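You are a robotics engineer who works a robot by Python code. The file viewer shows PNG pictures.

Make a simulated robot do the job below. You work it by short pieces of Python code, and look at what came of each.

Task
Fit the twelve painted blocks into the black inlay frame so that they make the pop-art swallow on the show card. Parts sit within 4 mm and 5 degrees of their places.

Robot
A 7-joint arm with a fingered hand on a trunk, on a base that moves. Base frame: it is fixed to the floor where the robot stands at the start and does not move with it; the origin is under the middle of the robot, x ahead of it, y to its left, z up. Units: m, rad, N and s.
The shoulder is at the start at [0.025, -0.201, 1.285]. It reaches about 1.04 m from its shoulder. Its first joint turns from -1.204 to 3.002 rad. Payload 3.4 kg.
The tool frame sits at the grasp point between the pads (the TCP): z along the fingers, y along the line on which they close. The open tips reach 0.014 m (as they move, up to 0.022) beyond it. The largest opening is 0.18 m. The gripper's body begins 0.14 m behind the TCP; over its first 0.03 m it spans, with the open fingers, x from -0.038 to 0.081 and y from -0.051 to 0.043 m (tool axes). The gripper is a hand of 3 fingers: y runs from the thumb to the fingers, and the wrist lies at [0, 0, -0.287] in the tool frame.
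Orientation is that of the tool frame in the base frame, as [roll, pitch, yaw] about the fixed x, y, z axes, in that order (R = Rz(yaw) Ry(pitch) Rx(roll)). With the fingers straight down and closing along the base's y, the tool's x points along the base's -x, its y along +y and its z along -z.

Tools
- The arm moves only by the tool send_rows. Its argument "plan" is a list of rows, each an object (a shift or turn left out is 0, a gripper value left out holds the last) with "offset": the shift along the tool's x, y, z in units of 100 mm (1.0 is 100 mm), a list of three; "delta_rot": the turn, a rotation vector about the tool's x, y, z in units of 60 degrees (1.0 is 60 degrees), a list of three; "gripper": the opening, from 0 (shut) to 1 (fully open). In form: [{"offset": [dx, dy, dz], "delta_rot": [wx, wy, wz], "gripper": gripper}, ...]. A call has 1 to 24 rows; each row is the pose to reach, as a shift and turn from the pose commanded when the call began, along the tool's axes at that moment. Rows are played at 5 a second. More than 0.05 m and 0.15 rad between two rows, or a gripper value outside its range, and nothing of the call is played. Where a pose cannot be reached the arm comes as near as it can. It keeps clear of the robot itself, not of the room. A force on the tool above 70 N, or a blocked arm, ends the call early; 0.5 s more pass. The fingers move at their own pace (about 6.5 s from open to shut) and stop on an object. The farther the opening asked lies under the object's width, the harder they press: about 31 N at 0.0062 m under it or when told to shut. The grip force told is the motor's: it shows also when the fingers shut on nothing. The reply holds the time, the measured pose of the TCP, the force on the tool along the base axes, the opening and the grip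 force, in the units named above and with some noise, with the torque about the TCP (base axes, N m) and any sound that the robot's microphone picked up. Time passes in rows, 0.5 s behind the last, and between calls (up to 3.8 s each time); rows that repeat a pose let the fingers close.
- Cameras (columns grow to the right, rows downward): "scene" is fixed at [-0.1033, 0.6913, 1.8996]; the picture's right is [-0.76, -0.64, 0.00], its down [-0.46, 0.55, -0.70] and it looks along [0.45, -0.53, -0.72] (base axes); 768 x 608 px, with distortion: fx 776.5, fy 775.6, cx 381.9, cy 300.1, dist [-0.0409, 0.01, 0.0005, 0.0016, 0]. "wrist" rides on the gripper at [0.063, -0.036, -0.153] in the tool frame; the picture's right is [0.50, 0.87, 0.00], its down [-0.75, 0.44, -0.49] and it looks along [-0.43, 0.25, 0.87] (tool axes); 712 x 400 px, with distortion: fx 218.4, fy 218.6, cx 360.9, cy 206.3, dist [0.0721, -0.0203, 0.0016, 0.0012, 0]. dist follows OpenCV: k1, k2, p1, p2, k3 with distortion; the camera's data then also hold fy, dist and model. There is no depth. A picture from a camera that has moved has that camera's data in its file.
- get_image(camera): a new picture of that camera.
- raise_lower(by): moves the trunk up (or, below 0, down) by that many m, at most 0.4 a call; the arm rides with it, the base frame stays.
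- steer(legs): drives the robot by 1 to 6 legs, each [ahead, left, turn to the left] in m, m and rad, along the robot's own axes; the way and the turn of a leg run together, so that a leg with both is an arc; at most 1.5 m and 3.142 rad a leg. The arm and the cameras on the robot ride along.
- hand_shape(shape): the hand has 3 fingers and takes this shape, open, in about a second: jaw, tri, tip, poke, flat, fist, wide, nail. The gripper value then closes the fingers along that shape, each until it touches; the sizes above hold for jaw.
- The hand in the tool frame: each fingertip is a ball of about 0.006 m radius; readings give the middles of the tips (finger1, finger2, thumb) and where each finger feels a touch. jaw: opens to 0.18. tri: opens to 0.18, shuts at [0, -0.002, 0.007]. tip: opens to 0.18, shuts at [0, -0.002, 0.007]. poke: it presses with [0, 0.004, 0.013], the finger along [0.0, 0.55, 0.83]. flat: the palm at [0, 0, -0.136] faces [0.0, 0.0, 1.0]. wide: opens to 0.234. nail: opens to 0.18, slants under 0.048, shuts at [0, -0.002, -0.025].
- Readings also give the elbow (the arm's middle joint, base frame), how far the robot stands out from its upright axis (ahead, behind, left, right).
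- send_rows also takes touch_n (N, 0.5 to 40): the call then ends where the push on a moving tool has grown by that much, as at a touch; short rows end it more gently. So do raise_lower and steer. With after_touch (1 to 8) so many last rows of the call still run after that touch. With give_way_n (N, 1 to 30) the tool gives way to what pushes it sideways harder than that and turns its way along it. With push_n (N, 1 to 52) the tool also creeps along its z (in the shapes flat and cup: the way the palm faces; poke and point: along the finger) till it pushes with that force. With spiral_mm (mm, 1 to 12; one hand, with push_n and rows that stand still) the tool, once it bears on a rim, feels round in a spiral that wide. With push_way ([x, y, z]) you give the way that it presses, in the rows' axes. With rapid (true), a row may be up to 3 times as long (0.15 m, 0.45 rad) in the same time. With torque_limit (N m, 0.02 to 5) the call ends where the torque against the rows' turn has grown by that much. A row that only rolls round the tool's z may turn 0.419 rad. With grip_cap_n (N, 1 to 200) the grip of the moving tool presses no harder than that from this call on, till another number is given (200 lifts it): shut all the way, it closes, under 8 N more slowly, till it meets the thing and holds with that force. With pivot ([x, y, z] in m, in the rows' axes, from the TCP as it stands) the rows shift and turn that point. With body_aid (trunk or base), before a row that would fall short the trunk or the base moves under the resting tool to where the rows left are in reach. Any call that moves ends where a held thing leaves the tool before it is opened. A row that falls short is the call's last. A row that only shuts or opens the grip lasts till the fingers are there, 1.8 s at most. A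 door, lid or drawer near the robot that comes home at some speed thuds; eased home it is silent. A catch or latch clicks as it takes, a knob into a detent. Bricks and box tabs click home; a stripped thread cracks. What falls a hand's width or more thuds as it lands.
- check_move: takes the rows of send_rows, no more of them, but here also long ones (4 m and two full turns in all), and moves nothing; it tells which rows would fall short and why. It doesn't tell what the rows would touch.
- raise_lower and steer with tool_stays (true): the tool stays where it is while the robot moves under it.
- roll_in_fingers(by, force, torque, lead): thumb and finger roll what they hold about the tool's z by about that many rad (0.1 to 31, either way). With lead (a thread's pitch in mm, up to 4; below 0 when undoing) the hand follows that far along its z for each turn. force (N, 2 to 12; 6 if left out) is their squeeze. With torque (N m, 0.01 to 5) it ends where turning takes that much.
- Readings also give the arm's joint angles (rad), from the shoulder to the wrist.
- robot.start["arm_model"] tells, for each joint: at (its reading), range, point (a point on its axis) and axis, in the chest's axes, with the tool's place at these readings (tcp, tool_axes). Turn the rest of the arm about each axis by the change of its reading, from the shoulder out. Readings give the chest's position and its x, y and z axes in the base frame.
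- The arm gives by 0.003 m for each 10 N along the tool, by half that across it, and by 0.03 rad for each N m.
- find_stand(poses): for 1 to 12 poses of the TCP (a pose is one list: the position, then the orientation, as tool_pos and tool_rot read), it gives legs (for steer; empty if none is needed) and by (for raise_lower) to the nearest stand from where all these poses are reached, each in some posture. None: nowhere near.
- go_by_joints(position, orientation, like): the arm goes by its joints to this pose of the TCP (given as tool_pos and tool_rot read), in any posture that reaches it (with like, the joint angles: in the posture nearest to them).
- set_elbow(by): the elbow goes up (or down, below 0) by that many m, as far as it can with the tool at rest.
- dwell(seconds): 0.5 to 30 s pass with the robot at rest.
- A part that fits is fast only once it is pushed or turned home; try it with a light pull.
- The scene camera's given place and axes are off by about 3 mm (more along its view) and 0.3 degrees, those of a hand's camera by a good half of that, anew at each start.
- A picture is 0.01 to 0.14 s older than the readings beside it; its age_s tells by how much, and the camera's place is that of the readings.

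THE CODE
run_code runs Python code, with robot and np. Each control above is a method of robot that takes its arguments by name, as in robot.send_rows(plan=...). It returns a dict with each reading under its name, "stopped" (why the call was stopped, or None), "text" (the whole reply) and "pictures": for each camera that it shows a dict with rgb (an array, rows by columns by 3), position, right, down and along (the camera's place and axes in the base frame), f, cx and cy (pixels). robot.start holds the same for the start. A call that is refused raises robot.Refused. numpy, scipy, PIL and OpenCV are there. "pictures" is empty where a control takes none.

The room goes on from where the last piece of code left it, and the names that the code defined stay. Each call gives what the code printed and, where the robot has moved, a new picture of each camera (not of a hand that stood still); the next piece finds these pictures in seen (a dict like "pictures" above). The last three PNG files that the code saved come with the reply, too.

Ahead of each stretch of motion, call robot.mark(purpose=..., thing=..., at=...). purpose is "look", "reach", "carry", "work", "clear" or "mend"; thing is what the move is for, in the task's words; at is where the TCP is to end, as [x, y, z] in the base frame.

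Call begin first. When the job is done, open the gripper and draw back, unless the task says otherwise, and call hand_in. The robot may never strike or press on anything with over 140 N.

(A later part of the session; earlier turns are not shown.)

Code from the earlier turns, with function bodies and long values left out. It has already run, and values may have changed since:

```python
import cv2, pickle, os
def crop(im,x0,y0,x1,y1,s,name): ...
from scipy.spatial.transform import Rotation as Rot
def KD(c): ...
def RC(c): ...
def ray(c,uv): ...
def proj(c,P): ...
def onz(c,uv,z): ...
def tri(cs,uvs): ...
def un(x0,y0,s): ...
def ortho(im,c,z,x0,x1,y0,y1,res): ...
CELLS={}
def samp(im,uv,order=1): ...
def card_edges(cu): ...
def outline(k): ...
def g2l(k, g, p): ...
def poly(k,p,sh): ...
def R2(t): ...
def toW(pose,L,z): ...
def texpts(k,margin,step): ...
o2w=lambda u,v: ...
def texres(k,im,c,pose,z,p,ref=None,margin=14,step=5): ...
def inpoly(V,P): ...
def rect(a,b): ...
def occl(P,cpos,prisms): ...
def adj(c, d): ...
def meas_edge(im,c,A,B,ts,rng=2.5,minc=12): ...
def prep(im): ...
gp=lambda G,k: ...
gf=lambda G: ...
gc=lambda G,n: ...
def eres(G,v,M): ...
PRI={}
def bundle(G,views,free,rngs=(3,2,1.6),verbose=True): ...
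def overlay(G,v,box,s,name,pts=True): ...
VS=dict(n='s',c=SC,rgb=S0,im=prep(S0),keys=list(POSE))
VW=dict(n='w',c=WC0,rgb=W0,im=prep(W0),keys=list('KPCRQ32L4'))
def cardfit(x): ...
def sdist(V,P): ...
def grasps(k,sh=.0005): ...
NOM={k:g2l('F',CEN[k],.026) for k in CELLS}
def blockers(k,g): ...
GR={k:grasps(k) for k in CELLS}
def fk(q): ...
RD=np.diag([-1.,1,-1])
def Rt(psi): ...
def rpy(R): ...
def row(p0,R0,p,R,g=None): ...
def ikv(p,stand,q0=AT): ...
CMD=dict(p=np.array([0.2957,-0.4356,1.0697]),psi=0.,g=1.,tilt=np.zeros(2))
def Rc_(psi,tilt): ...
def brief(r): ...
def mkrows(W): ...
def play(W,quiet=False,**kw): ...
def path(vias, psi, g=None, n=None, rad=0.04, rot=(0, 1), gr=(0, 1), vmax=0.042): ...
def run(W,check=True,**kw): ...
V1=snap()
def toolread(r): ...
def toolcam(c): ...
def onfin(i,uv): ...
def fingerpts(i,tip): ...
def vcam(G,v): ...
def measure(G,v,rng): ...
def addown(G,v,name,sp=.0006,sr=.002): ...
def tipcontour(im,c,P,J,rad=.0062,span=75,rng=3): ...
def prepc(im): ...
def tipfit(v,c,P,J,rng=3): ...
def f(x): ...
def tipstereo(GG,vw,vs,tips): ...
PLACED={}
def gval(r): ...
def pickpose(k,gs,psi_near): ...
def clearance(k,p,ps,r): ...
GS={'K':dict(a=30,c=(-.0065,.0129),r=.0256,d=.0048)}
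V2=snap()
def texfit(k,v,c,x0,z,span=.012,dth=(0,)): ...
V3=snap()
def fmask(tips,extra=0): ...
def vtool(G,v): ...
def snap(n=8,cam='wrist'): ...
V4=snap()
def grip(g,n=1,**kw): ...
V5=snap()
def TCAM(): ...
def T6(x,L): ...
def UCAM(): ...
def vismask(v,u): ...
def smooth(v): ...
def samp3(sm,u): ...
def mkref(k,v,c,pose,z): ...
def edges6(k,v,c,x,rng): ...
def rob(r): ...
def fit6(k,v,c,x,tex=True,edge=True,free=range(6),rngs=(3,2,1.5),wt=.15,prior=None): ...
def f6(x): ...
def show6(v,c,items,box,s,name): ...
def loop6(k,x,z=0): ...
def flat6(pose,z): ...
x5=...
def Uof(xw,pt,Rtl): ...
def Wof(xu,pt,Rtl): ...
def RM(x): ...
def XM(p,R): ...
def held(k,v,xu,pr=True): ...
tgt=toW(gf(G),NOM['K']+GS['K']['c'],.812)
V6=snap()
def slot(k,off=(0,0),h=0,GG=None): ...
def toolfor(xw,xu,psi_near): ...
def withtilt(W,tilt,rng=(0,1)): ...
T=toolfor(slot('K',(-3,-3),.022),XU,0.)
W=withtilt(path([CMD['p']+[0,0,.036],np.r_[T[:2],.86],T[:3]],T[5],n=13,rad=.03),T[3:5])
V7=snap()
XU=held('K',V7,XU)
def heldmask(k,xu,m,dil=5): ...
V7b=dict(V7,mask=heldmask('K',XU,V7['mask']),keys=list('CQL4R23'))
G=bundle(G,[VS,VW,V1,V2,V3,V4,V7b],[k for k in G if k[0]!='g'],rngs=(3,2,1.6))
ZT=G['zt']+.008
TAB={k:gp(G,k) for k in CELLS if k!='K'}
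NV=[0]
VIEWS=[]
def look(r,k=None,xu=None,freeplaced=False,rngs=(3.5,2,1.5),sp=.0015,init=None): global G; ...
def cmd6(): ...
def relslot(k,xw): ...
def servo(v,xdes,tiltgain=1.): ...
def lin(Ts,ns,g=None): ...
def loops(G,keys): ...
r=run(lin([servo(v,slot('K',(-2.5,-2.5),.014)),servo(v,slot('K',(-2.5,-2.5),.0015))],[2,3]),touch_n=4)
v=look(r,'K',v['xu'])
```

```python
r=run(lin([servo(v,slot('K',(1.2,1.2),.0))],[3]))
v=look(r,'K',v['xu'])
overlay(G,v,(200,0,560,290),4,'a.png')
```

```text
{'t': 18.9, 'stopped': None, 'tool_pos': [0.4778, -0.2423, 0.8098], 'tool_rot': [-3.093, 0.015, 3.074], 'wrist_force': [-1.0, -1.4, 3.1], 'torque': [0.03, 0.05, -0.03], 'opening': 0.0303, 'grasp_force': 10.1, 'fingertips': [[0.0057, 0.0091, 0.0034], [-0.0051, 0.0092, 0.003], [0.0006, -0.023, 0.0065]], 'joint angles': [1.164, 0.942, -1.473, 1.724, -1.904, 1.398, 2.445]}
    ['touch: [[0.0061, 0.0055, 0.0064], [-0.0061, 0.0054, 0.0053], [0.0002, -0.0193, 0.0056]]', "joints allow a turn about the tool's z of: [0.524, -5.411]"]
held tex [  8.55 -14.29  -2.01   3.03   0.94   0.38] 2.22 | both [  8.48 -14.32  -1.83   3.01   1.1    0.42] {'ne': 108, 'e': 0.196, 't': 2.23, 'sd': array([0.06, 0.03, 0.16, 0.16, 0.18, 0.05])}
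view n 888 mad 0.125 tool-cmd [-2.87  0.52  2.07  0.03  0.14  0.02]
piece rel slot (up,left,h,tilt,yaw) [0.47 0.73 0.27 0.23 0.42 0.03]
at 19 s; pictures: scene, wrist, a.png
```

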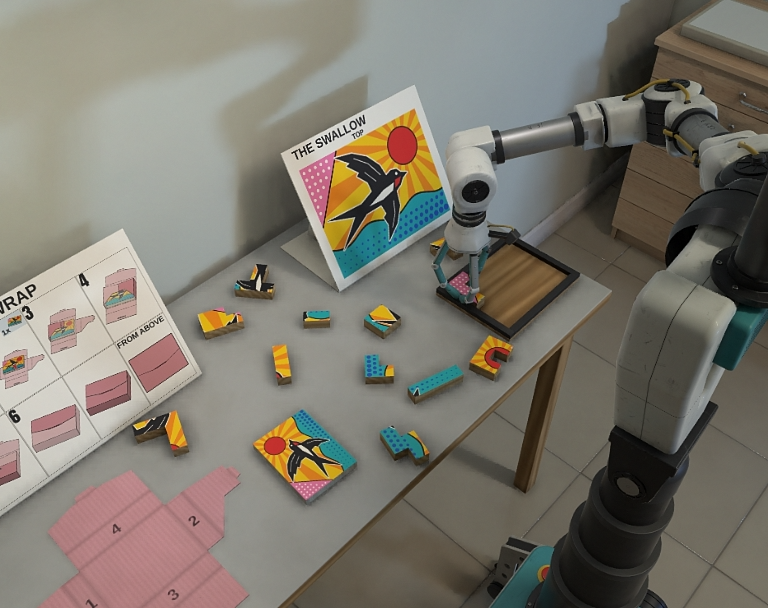

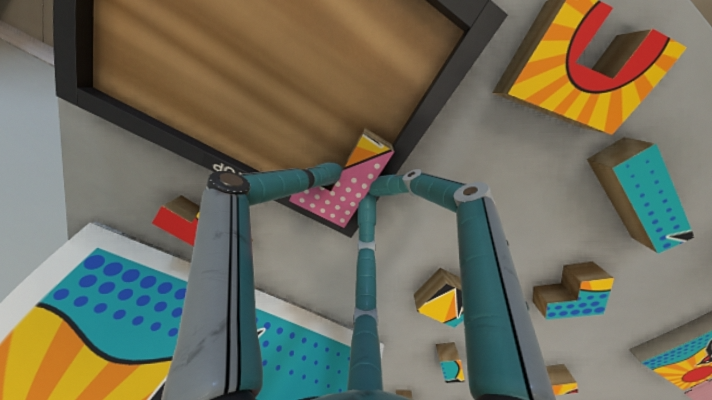

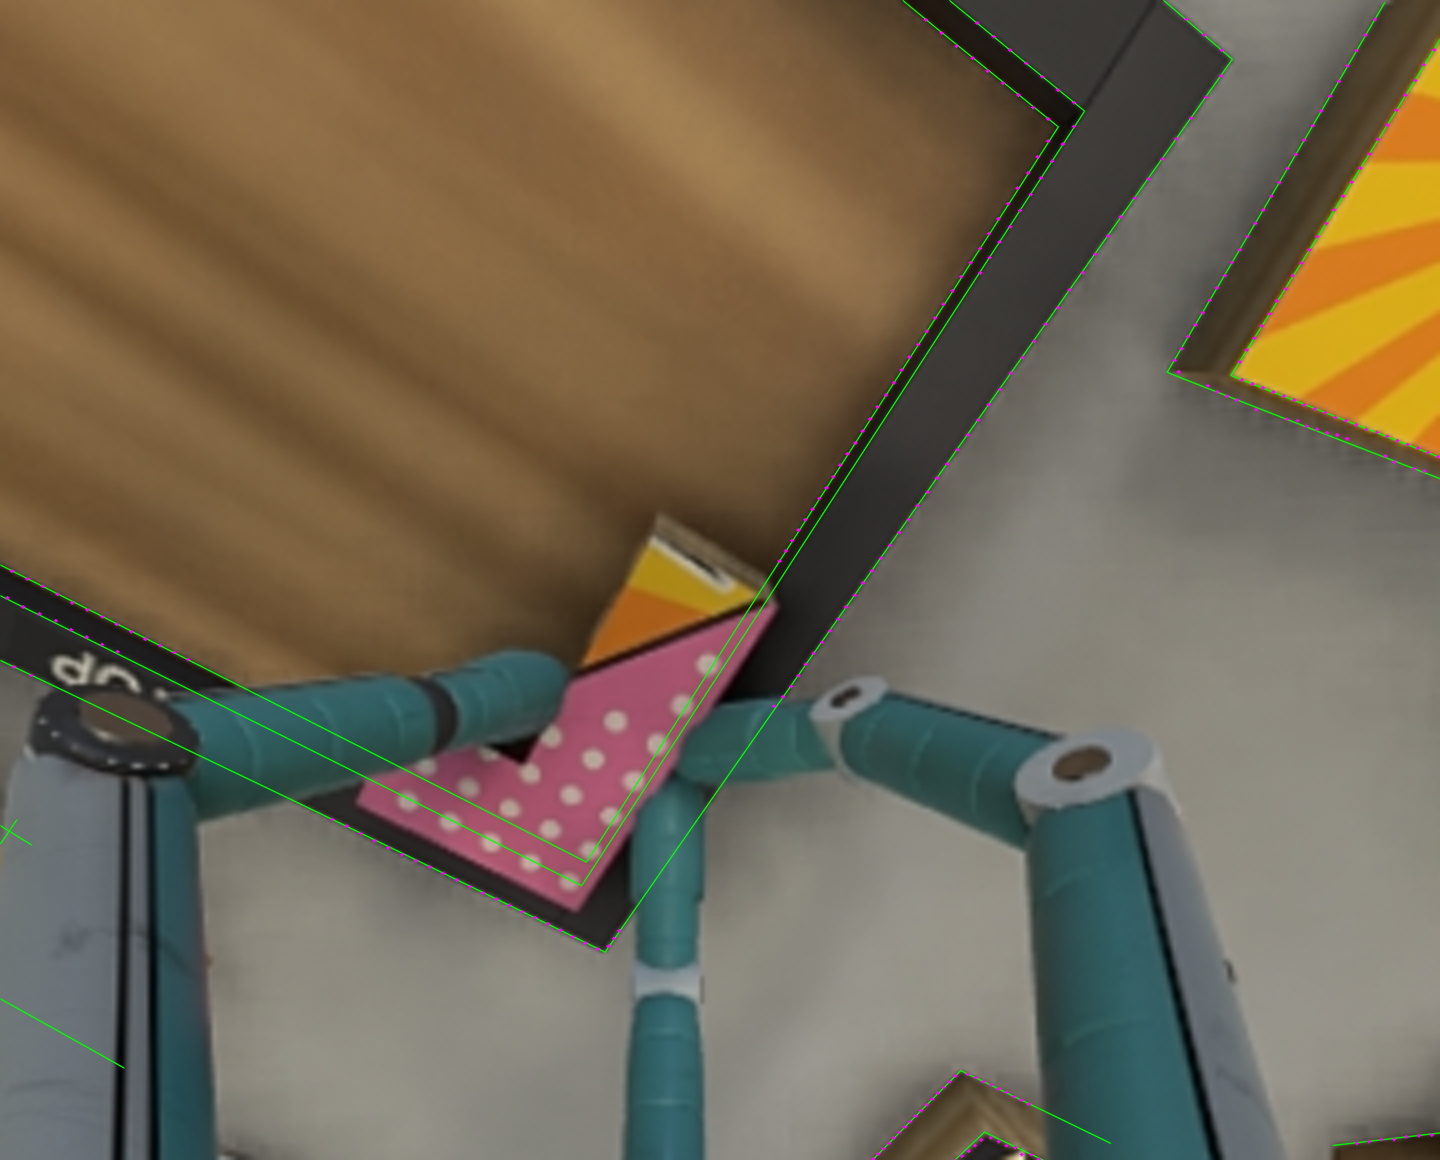

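```python
def setplaced(k,xw):
    PLACED[k]=1;TAB.pop(k,None)
    for i,j in enumerate((0,1,5)): G[k+'_%d'%i]=xw[j]
def report():
    for k in PLACED: print('  ',k,f6(relslot(k,flat6(gp(G,k),ZT)))[[0,1,5]])
c=cmd6();up=lambda c,h:c+[0,0,h,0,0,0]
robot.mark(purpose='clear',thing='painted block (pink corner)',at=up(c,.022)[:3].tolist())
W=lin([c,up(c,.002),up(c,.004),up(c,.008),up(c,.014),up(c,.022)],[1]*6);W[:,4]=np.array([.039,.045,.051,.051,.051,.051])/.18
r=run(W);setplaced('K',v['xw'])
v=look(r,freeplaced=True);report()
for k in('Q',):
    for g in sorted(GR[k],key=lambda g:-g['mg'])[:8]: print(g['a'],g['c'],g['r'],g['mg'],g['ang'])
```

```text
{'t': 21.3, 'stopped': None, 'tool_pos': [0.4777, -0.2413, 0.8304], 'tool_rot': [-3.093, 0.015, 3.074], 'wrist_force': [0.4, 0.0, -0.7], 'torque': [0.02, 0.02, -0.01], 'opening': 0.0524, 'grasp_force': 0.1, 'fingertips': [[0.0282, 0.016, 0.0074], [-0.0278, 0.0156, 0.0066], [-0.0004, -0.0316, 0.0074]], 'joint angles': [1.189, 0.955, -1.456, 1.751, -1.885, 1.433, 2.449]}
    ["joints allow a turn about the tool's z of: [0.524, -5.411]"]
view n 970 mad 0.123 tool-cmd [-2.31  1.16  0.57  0.04  0.07  0.06]
   K [0.83 0.78 0.05]
60 [ 0.0049 -0.    ] 0.03637306695894642 0.0024403995615803753 [30.  0. 30.]
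30 [-0.      0.0049] 0.03637306695894643 0.0024403995615803684 [30. 30.  0.]
0 [-0.0049 -0.    ] 0.036373066958946425 0.002440399561580344 [ 0. 30. 30.]
90 [ 0.     -0.0049] 0.03637306695894643 0.0024403995615803406 [ 0. 30. 30.]
at 21 s; pictures: scene, wrist
```

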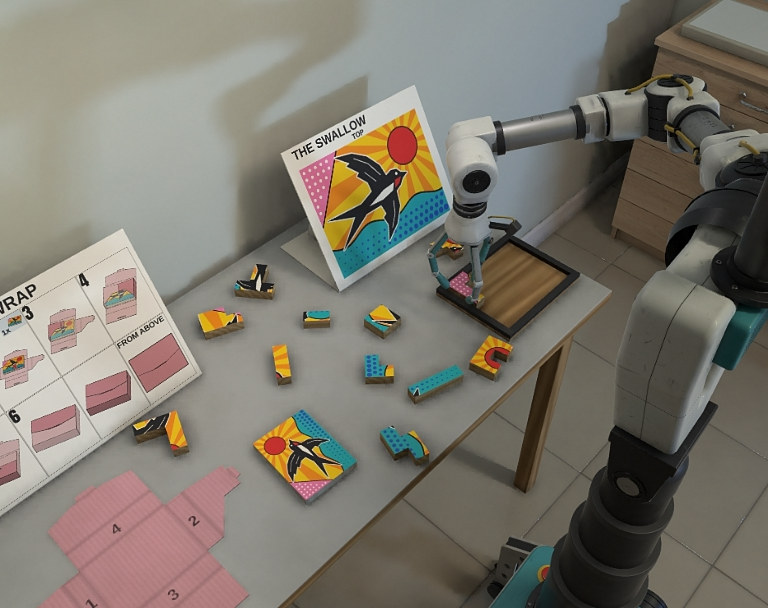

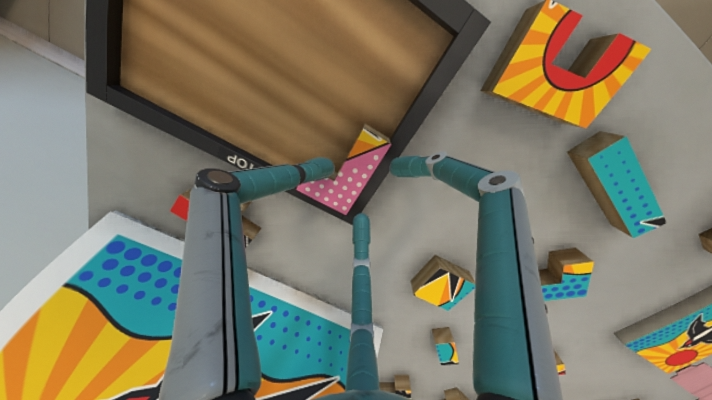

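```python
GS['Q']=dict(a=90,c=(0,-.003),r=.0372,d=.0052)
def chk(xs):
    c=robot.check_move(plan=mkrows(np.array([[*x[:3],x[3],CMD['g'],0,0] for x in xs])));return c['text'].split('\n')[0]
for pn in(-30,90,208):
    p,ps=pickpose('Q',GS['Q'],pn);p2=toW(gf(G),NOM['Q']+GS['Q']['c'],.812);ps2=ps+np.radians(88.2)
    print(np.degrees(ps),chk([[*(p+CMD['p'])/2,(ps+CMD['psi'])/2],[*p+[0,0,.02],ps],[*p,ps],[*p2,ps2]]),clearance('Q',p,ps,.043))
```

```text
-32.00617382904512 every row is in reach {'Q': array([4.6, 7.4, 4.6]), 'F': array([164.1, 141.3,  89.7])}
87.99382617095485 would fall short: row 4 (row 4: joint 6, 7 at its end (1 is at the shoulder); short by 0.103 m and 2.182 rad; another posture of the arm reaches the last pose; with body_aid the robot looks for a place from which the rows are in reach) {'Q': array([4.6, 4.6, 7.4]), 'F': array([ 89.7, 164.1, 141.3])}
207.99382617095486 would fall short: row 2, 3, 4 (row 2: joint 6, 7 at its end (1 is at the shoulder); short by 0.031 m and 1.623 rad; another posture of the arm reaches the last pose; with body_aid the robot looks for a place from which the rows are in reach) {'Q': array([7.4, 4.6, 4.6]), 'F': array([141.3,  89.7, 164.1])}
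at 21 s; pictures: scene, wrist
```

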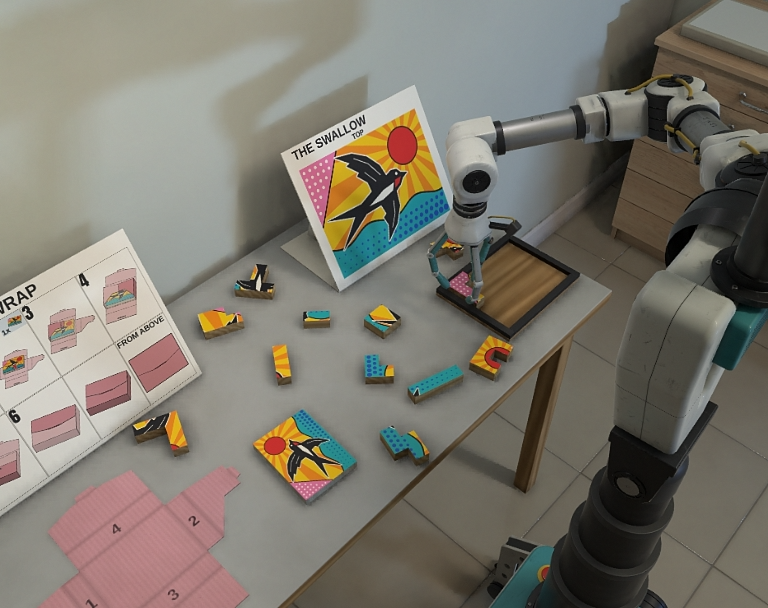

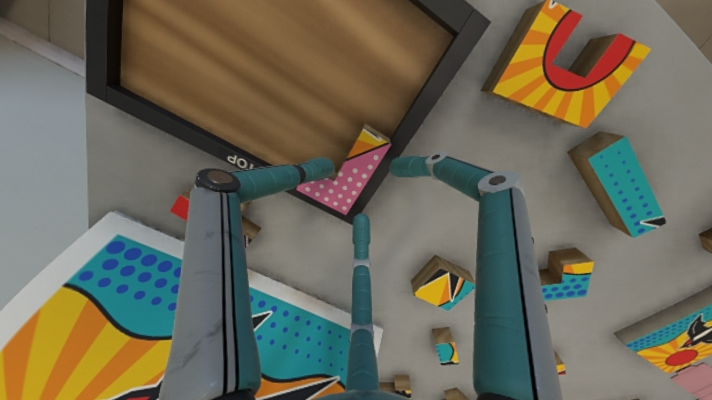

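```python
def approach(k,psi_near,ropen,name,vias=None,n=None,zt=.85,hov=.021):
    p,ps=pickpose(k,GS[k],psi_near);print(p,np.degrees(ps),clearance(k,p,ps,ropen))
    robot.mark(purpose='reach',thing=name,at=p.tolist());h=p+[0,0,hov];d=h-CMD['p'];d[2]=0;d/=np.linalg.norm(d)
    vi=[np.r_[CMD['p'][:2],zt]+d*.015]+(vias or [])+[np.r_[h[:2],zt]-d*.015,h]
    r=run(withtilt(path(vi,ps,gval(ropen),n=n,rad=.05,gr=(0.1,.8),vmax=.036),[0,0]))
    return r
def target(k,r):
    global G
    v=look(r);c=vcam(G,v);x,inf=fit6(k,v,c,flat6(TAB[k],G['zt']),tex=False,free=[0,1,5]);print('piece moved',f6(x-flat6(TAB[k],G['zt'])),inf)
    TAB[k]=x[[0,1,5]]
    for i in range(3): G[k+'_%d'%i]=TAB[k][i]
    mkref(k,v,c,TAB[k],G['zt']);p,ps=pickpose(k,GS[k],np.degrees(CMD['psi']));v['goal']=np.r_[p,0,0,ps];v['x0']=x
    d=v['tool']-v['goal'];d[5]=(d[5]+np.pi)%(2*np.pi)-np.pi;print('tool-goal',f6(d));return v
def descend(k,v,bias=(-.0004,-.0004,.0008)):
    T=v['goal']-v['err']*[1,1,1,0,0,1]-np.r_[bias,0,0,0];T1=T.copy();T1[2]=.6*CMD['p'][2]+.4*T[2]
    return run(lin([T1,T],[2,3]),touch_n=5)
r=approach('Q',-30,.043,'painted block (square with the tail)')
v=target('Q',r)
r=descend('Q',v);v=target('Q',r)
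crop(v['rgb'],260,110,460,270,6,'a.png')
```

```text
[ 0.5575 -0.0923  0.8038] -32.00617382904512 {'Q': array([4.6, 7.4, 4.6]), 'F': array([164.1, 141.3,  89.7])}
{'t': 23.4, 'stopped': None, 'tool_pos': [0.5558, -0.0948, 0.824], 'tool_rot': [-3.139, -0.003, 2.587], 'wrist_force': [-0.4, -0.1, 1.1], 'torque': [0.01, 0.01, -0.01], 'opening': 0.0732, 'grasp_force': 0.0, 'fingertips': [[0.0372, 0.0207, 0.0073], [-0.0369, 0.0209, 0.0062], [0.001, -0.043, 0.0073]], 'joint angles': [1.197, 0.553, -1.407, 1.407, -1.892, 1.473, 2.969]}
    ["joints allow a turn about the tool's z of: [0.0, -5.934]"]
view n 886 mad 0.166 tool-cmd [-2.88  0.   -0.21  0.13  0.34  0.1 ]
piece moved [-0.14 -0.1   0.    0.    0.    0.35] {'ne': 167, 'e': 0.173, 't': 0, 'sd': array([0.07, 0.09, 0.  , 0.  , 0.  , 0.24])}
tool-goal [-2.74  0.12 20.79  0.13  0.34 -0.25]
{'t': 25.1, 'stopped': None, 'tool_pos': [0.5593, -0.0904, 0.8052], 'tool_rot': [-3.139, -0.003, 2.587], 'wrist_force': [0.0, 0.1, 0.4], 'torque': [-0.03, -0.01, 0.0], 'opening': 0.0732, 'grasp_force': 0.0, 'fingertips': [[0.0372, 0.0207, 0.0073], [-0.0369, 0.0209, 0.0062], [0.001, -0.043, 0.0073]], 'joint angles': [1.173, 0.534, -1.415, 1.365, -1.909, 1.443, 2.951]}
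    ["joints allow a turn about the tool's z of: [0.0, -5.934]"]
view n 925 mad 0.157 tool-cmd [-2.55  1.91  0.89  0.15  0.28 -0.13]
piece moved [ 0.14 -0.09  0.    0.    0.   -0.37] {'ne': 186, 'e': 0.152, 't': 0, 'sd': array([0.06, 0.07, 0.  , 0.  , 0.  , 0.18])}
tool-goal [0.58 2.37 0.3  0.15 0.28 0.14]
at 25 s; pictures: scene, wrist, a.png
```

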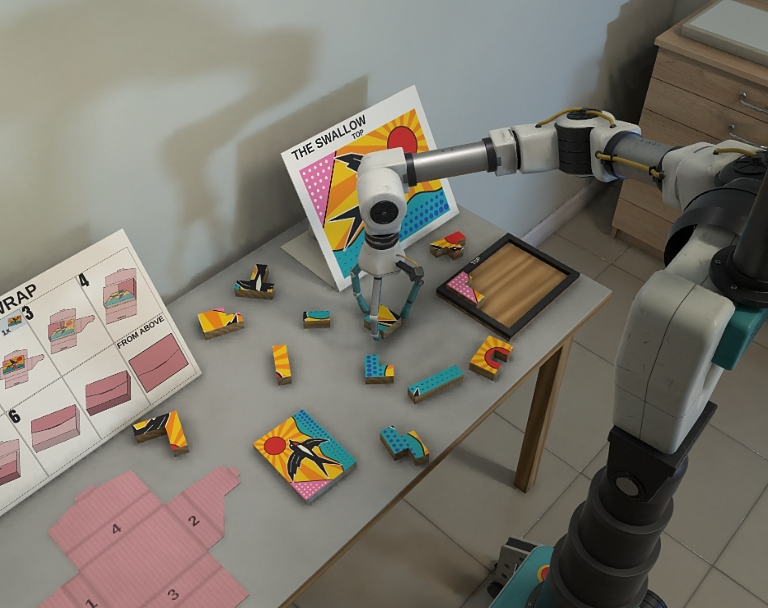

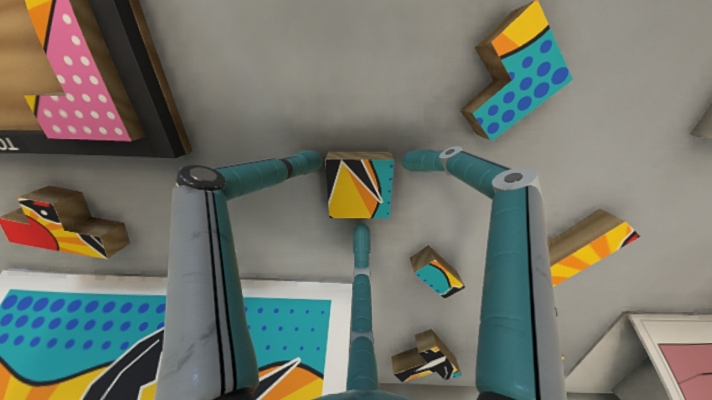

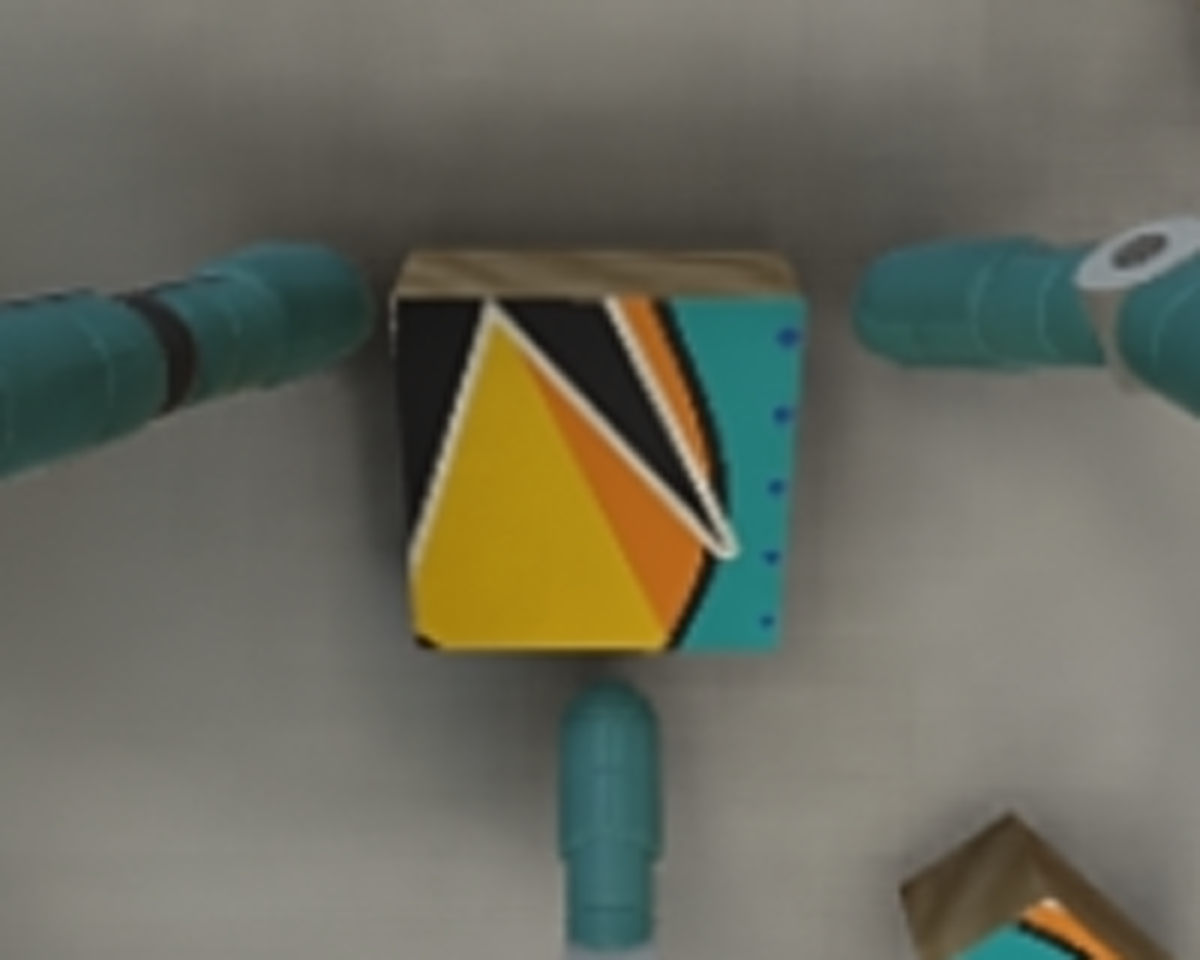

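```python
def close(k,v,cap=6,g=0.):
    T=v['goal']-v['err']*[1,1,1,0,0,1];d=T-cmd6()
    if np.linalg.norm(d[:3])>.001:
        W=lin([T,T],[1,1]);W[1,4]=g
    else: W=lin([cmd6()],[1],g)
    r=play(W,grip_cap_n=cap)
    if r['grasp_force']<cap*.8: r=play(lin([cmd6()],[1],g))
    xu=Uof(v['x0'],v['goal'][:3],Rt(v['goal'][5])) if len(W)>1 else Uof(v['x0'],*vtool(G,v))
    return r,look(r,k,xu)
def showheld(k,v,name='a.png',extra=[]):
    show6(v,vcam(G,v),[(loop6(k,v['xw']),(0,255,0)),(loop6(k,v['xw'],-.0217),(0,255,255))]+extra,(250,90,470,280),5,name)
r,v=close('Q',v);showheld('Q',v);print(f6(v['xw']-flat6(TAB['Q'],G['zt'])))
```

```text
{'t': 27.1, 'stopped': None, 'tool_pos': [0.5588, -0.0933, 0.8038], 'tool_rot': [-3.139, -0.003, 2.587], 'wrist_force': [-0.4, -1.0, 0.3], 'torque': [-0.01, 0.03, -0.01], 'opening': 0.0538, 'grasp_force': 6.0, 'fingertips': [[0.0293, 0.0187, 0.0075], [-0.0246, 0.0153, 0.006], [-0.0001, -0.0328, 0.007]], 'joint angles': [1.173, 0.539, -1.414, 1.367, -1.909, 1.442, 2.948]}
    ['touch: [[0.0268, 0.0148, 0.0068], [-0.0214, 0.0123, 0.0059], [0.0016, -0.0298, 0.0071]]', "joints allow a turn about the tool's z of: [0.0, -5.934]"]
held tex [  0.13  -0.01  -1.75   0.46  -0.29 -60.97] 1.72 | both [  0.14  -0.01  -1.76   0.42  -0.44 -60.96] {'ne': 144, 'e': 0.135, 't': 1.72, 'sd': array([0.02, 0.02, 0.08, 0.16, 0.22, 0.03])}
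view n 797 mad 0.165 tool-cmd [-2.13  1.83  0.77  0.14  0.33  0.02]
piece rel slot (up,left,h,tilt,yaw) [136.14 174.66  -7.71   0.28  -0.25 -89.35]
[  -2.48   -0.05    0.29    0.27   -0.27 -360.82]
at 27 s; pictures: scene, wrist, a.png
```

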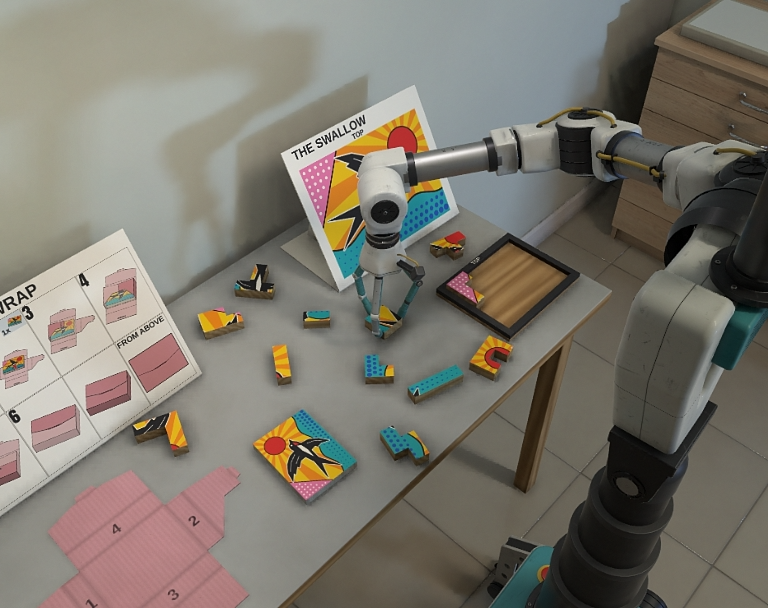

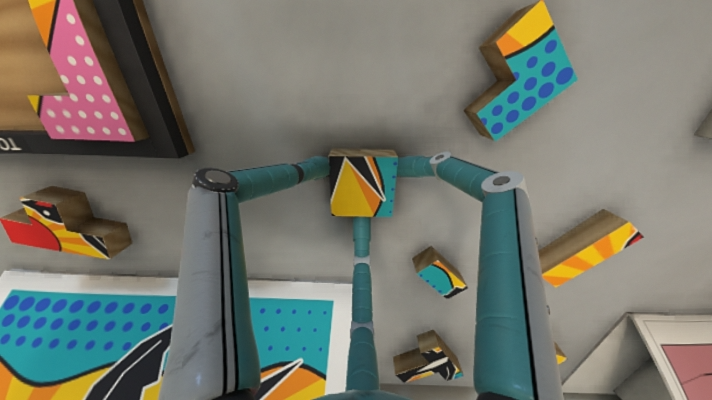

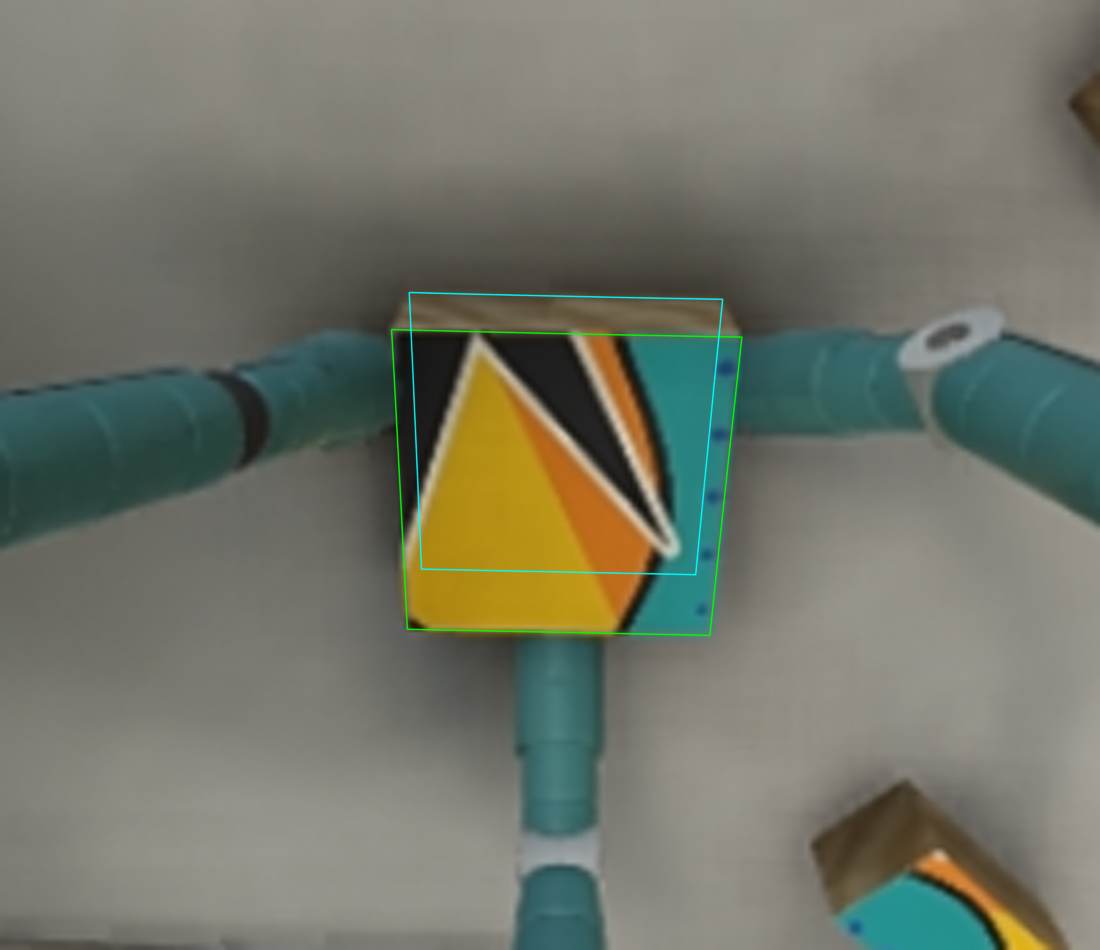

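```python
def carry(k,v,off,name,h=.029,vias=None,zt=.865,n=None,err=None,dpsi=None):
    if dpsi is None: dpsi=-relslot(k,v['xw'])[5]
    T=toolfor(slot(k,off,h),v['xu'],CMD['psi']+dpsi);T[:3]-=ERRF if err is None else err
    robot.mark(purpose='carry',thing=name,at=toolfor(slot(k),v['xu'],0)[:3].tolist())
    W=path([np.r_[CMD['p'][:2],zt]]+(vias or [])+[np.r_[T[:2],zt],T[:3]],T[5],n=n,rad=.04,rot=(.15,.93),vmax=.036)
    r=run(withtilt(W,T[3:5],(.15,.9)));v=look(r,k,v['xu']);return r,v
ERRF=np.array([-.002,.001,.001])
def holes(k):
    return [(toW(gp(G,j),poly(j,.026,G['sh']),ZT),(255,0,255)) for j in PLACED]
r,v=carry('Q',v,(-3,-3),'painted block (square with the tail)');showheld('Q',v,extra=holes('Q'))
```

```text
{'t': 30.4, 'stopped': None, 'tool_pos': [0.4096, -0.2628, 0.8406], 'tool_rot': [-3.139, -0.009, -2.136], 'wrist_force': [0.0, -0.6, 0.2], 'torque': [0.01, -0.04, -0.01], 'opening': 0.0541, 'grasp_force': 6.1, 'fingertips': [[0.03, 0.0175, 0.007], [-0.024, 0.015, 0.0076], [-0.0001, -0.0328, 0.007]], 'joint angles': [1.196, 1.131, -1.51, 1.95, -1.848, 1.372, 1.408]}
    ['touch: [[0.0287, 0.0139, 0.0065], [-0.0204, 0.0129, 0.0067], [0.0022, -0.0301, 0.0073]]', "joints allow a turn about the tool's z of: [1.571, -4.363]"]
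held tex [ -0.16   0.02  -1.97   0.02   0.63 -60.25] 3.86 | both [ -0.15   0.03  -1.97  -0.1    0.24 -60.24] {'ne': 143, 'e': 0.172, 't': 3.86, 'sd': array([0.03, 0.02, 0.08, 0.18, 0.26, 0.03])}
view n 837 mad 0.151 tool-cmd [-0.64 -1.5   1.11  0.06  0.37  0.06]
piece rel slot (up,left,h,tilt,yaw) [-1.67 -5.64 28.89 -0.81  0.24  0.78]
at 30 s; pictures: scene, wrist, a.png
```

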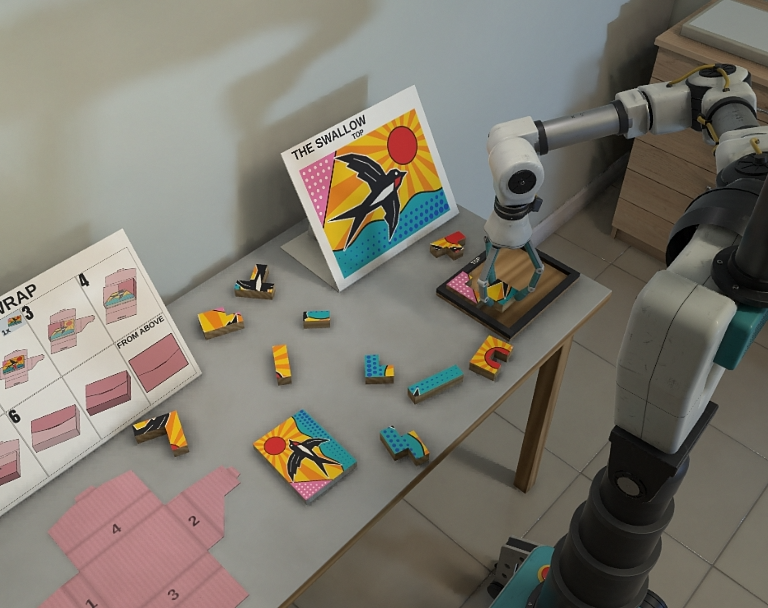

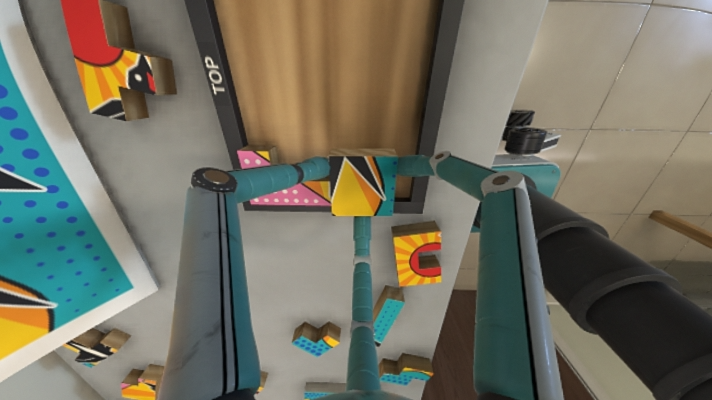

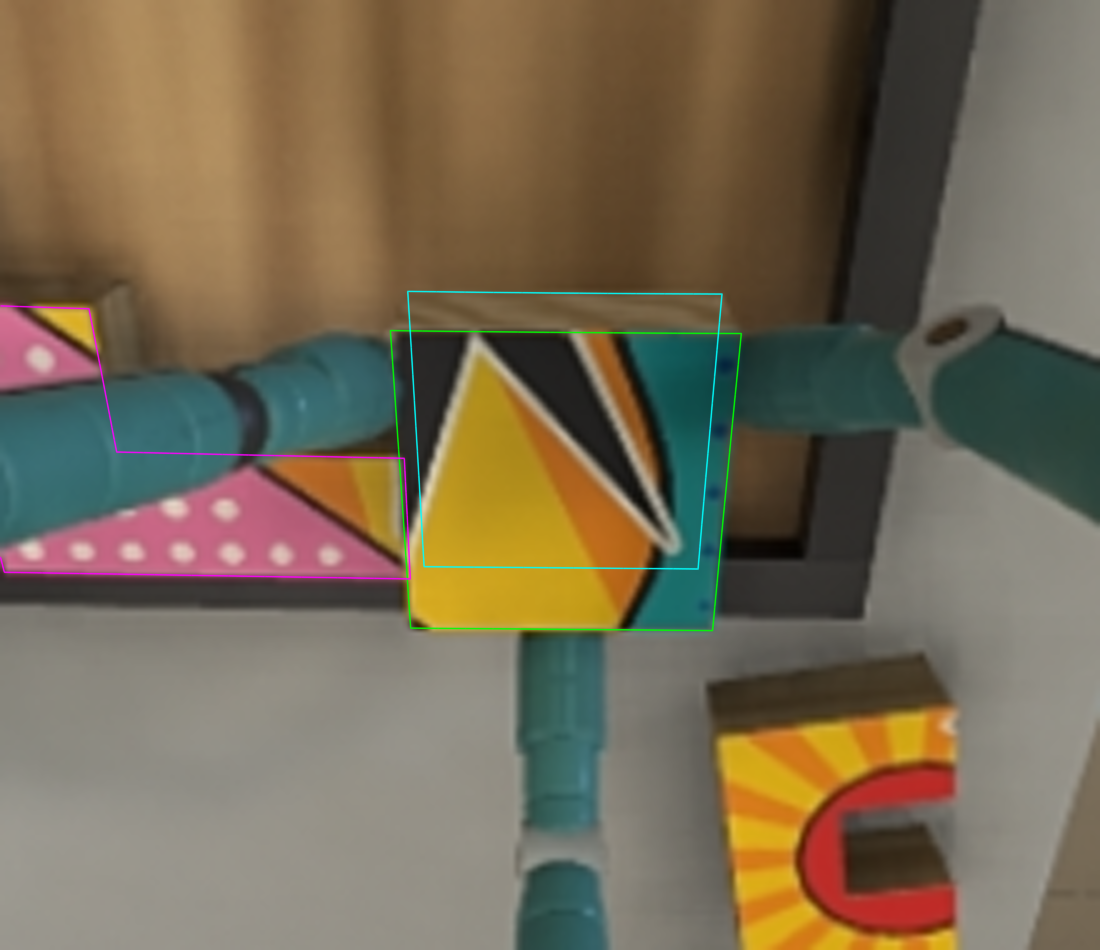

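```python
r=run(lin([servo(v,slot('Q',(-2,-3),.023),.7),servo(v,slot('Q',(-1,-2.8),.002),.7)],[2,5]),touch_n=4)
v=look(r,'Q',v['xu'])
if not r['stopped']:
    r=run(lin([servo(v,slot('Q',(-.4,1.3),.0002),.7)],[3]))
    v=look(r,'Q',v['xu'])
showheld('Q',v,extra=holes('Q'))
```

```text
{'t': 32.4, 'stopped': None, 'tool_pos': [0.4088, -0.2591, 0.8122], 'tool_rot': [-3.136, 0.001, -2.147], 'wrist_force': [-0.1, -0.8, 2.0], 'torque': [0.05, 0.0, -0.01], 'opening': 0.0541, 'grasp_force': 5.7, 'fingertips': [[0.03, 0.0175, 0.007], [-0.024, 0.015, 0.0076], [-0.0001, -0.0328, 0.007]], 'joint angles': [1.164, 1.112, -1.543, 1.92, -1.883, 1.307, 1.426]}
    ['touch: [[0.028, 0.0147, 0.0068], [-0.0219, 0.0132, 0.0087], [0.0014, -0.03, 0.0073]]', "joints allow a turn about the tool's z of: [1.571, -4.363]"]
held tex [ -0.31   0.02  -1.94   0.02   0.48 -60.12] 3.88 | both [ -0.29   0.02  -1.92  -0.19  -0.21 -60.11] {'ne': 137, 'e': 0.138, 't': 3.89, 'sd': array([0.03, 0.02, 0.08, 0.17, 0.25, 0.03])}
view n 855 mad 0.15 tool-cmd [-1.37 -0.31  0.75 -0.04  0.14  0.2 ]
piece rel slot (up,left,h,tilt,yaw) [-1.84 -1.78  1.71  0.01 -0.46  0.28]
{'t': 33.3, 'stopped': None, 'tool_pos': [0.412, -0.2556, 0.8133], 'tool_rot': [-3.139, 0.006, -2.156], 'wrist_force': [-0.3, -0.7, 2.8], 'torque': [0.08, 0.03, -0.01], 'opening': 0.054, 'grasp_force': 6.3, 'fingertips': [[0.03, 0.0175, 0.007], [-0.0231, 0.0155, 0.0066], [-0.0001, -0.0328, 0.007]], 'joint angles': [1.164, 1.105, -1.541, 1.913, -1.88, 1.306, 1.431]}
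    ['touch: [[0.0281, 0.0141, 0.0074], [-0.0223, 0.0135, 0.0087], [0.002, -0.0297, 0.0074]]', "joints allow a turn about the tool's z of: [1.571, -4.363]"]
held tex [ -0.77  -0.1   -1.76   0.21   0.06 -59.81] 3.97 | both [ -0.75  -0.09  -1.74   0.05  -0.56 -59.81] {'ne': 139, 'e': 0.3, 't': 3.97, 'sd': array([0.03, 0.02, 0.08, 0.18, 0.28, 0.03])}
view n 841 mad 0.149 tool-cmd [-1.36 -1.09  1.8   0.19 -0.08  0.02]
piece rel slot (up,left,h,tilt,yaw) [-0.48  0.06  1.42  0.67 -0.32  0.12]
at 33 s; pictures: scene, wrist, a.png
```

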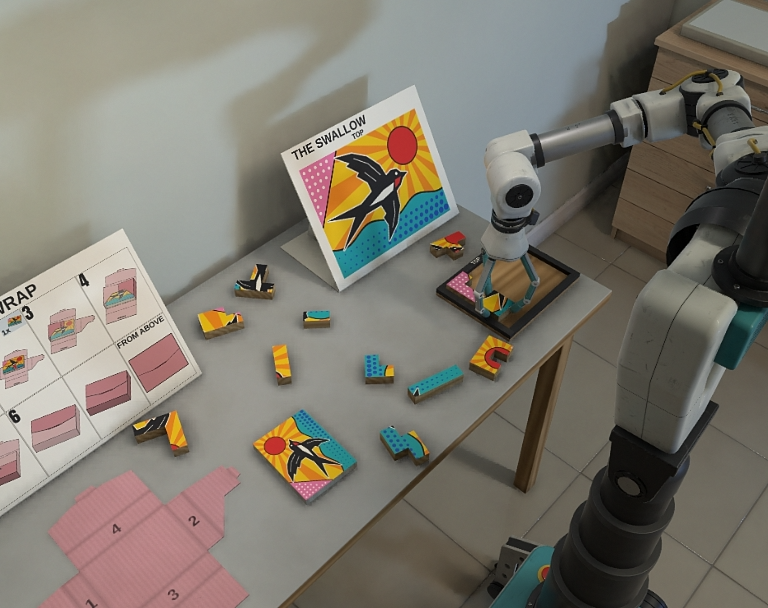

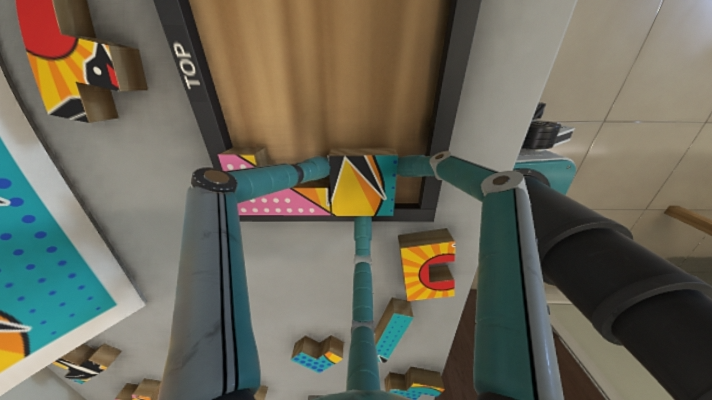

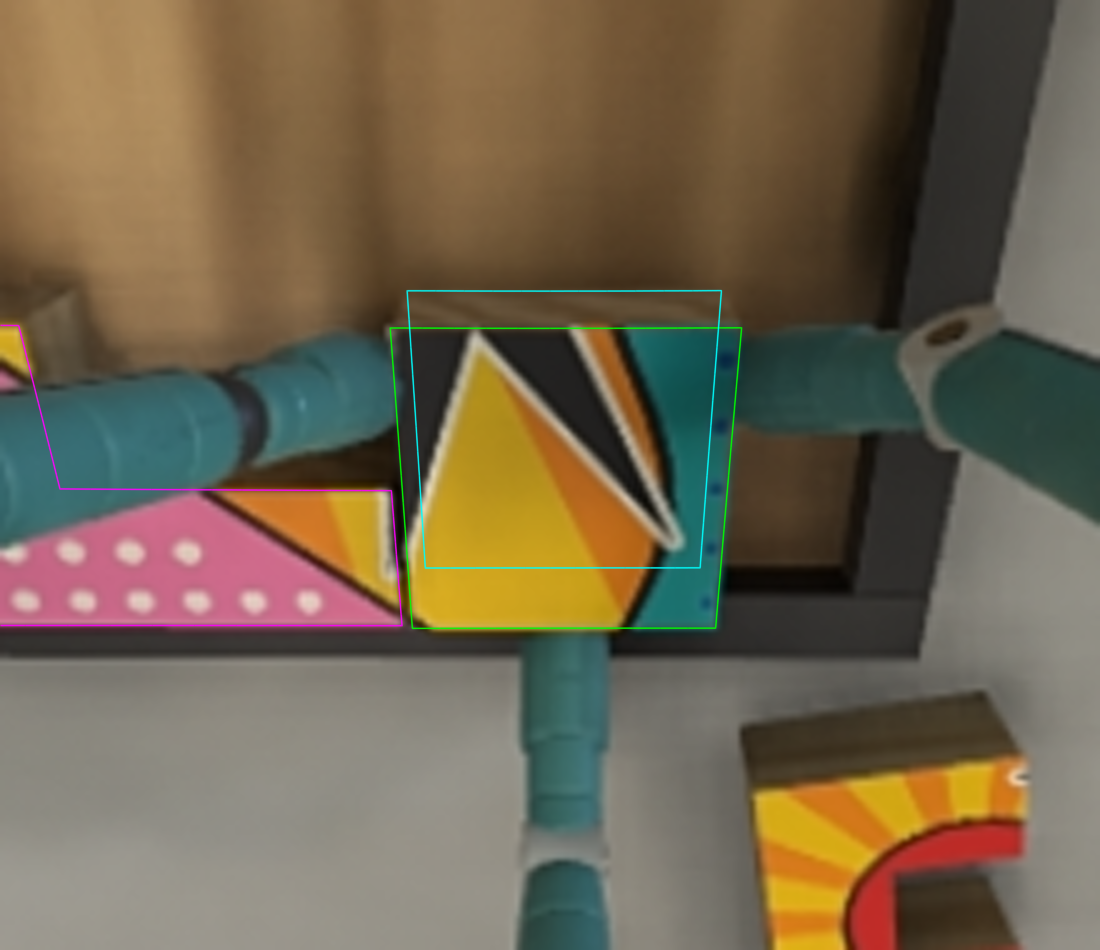

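```python
def release(k,v,name,opens,hs,pre=None):
    c=cmd6() if pre is None else pre
    robot.mark(purpose='clear',thing=name,at=up(c,hs[-1])[:3].tolist())
    W=lin([up(c,h) for h in hs],[1]*len(hs));W[:,4]=np.array(opens+[opens[-1]]*(len(hs)-len(opens)))/.18
    if pre is not None: W=np.r_[lin([pre],[1]),W]
    r=run(W);setplaced(k,v['xw']);v=look(r,freeplaced=True);report();return r,v
r,v=release('Q',v,'painted block (square with the tail)',[.062,.071],[0,0,.004,.012,.022],pre=up(cmd6(),.0013))
overlay(G,v,(180,60,520,300),4,'a.png')
```

```text
{'t': 36.0, 'stopped': None, 'tool_pos': [0.4126, -0.2566, 0.8344], 'tool_rot': [-3.14, -0.002, -2.155], 'wrist_force': [-0.2, 0.8, 0.3], 'torque': [0.01, 0.0, -0.02], 'opening': 0.071, 'grasp_force': 0.1, 'fingertips': [[0.0367, 0.0208, 0.0072], [-0.0371, 0.0208, 0.0072], [0.0, -0.042, 0.0064]], 'joint angles': [1.19, 1.115, -1.52, 1.937, -1.854, 1.353, 1.435]}
    ["joints allow a turn about the tool's z of: [1.571, -4.363]"]
view n 1042 mad 0.141 tool-cmd [-0.8  -0.81 -0.01 -0.04  0.   -0.01]
   K [ 0.81  0.87 -0.07]
   Q [ 0.39 -0.53  0.15]
at 36 s; pictures: scene, wrist, a.png
```

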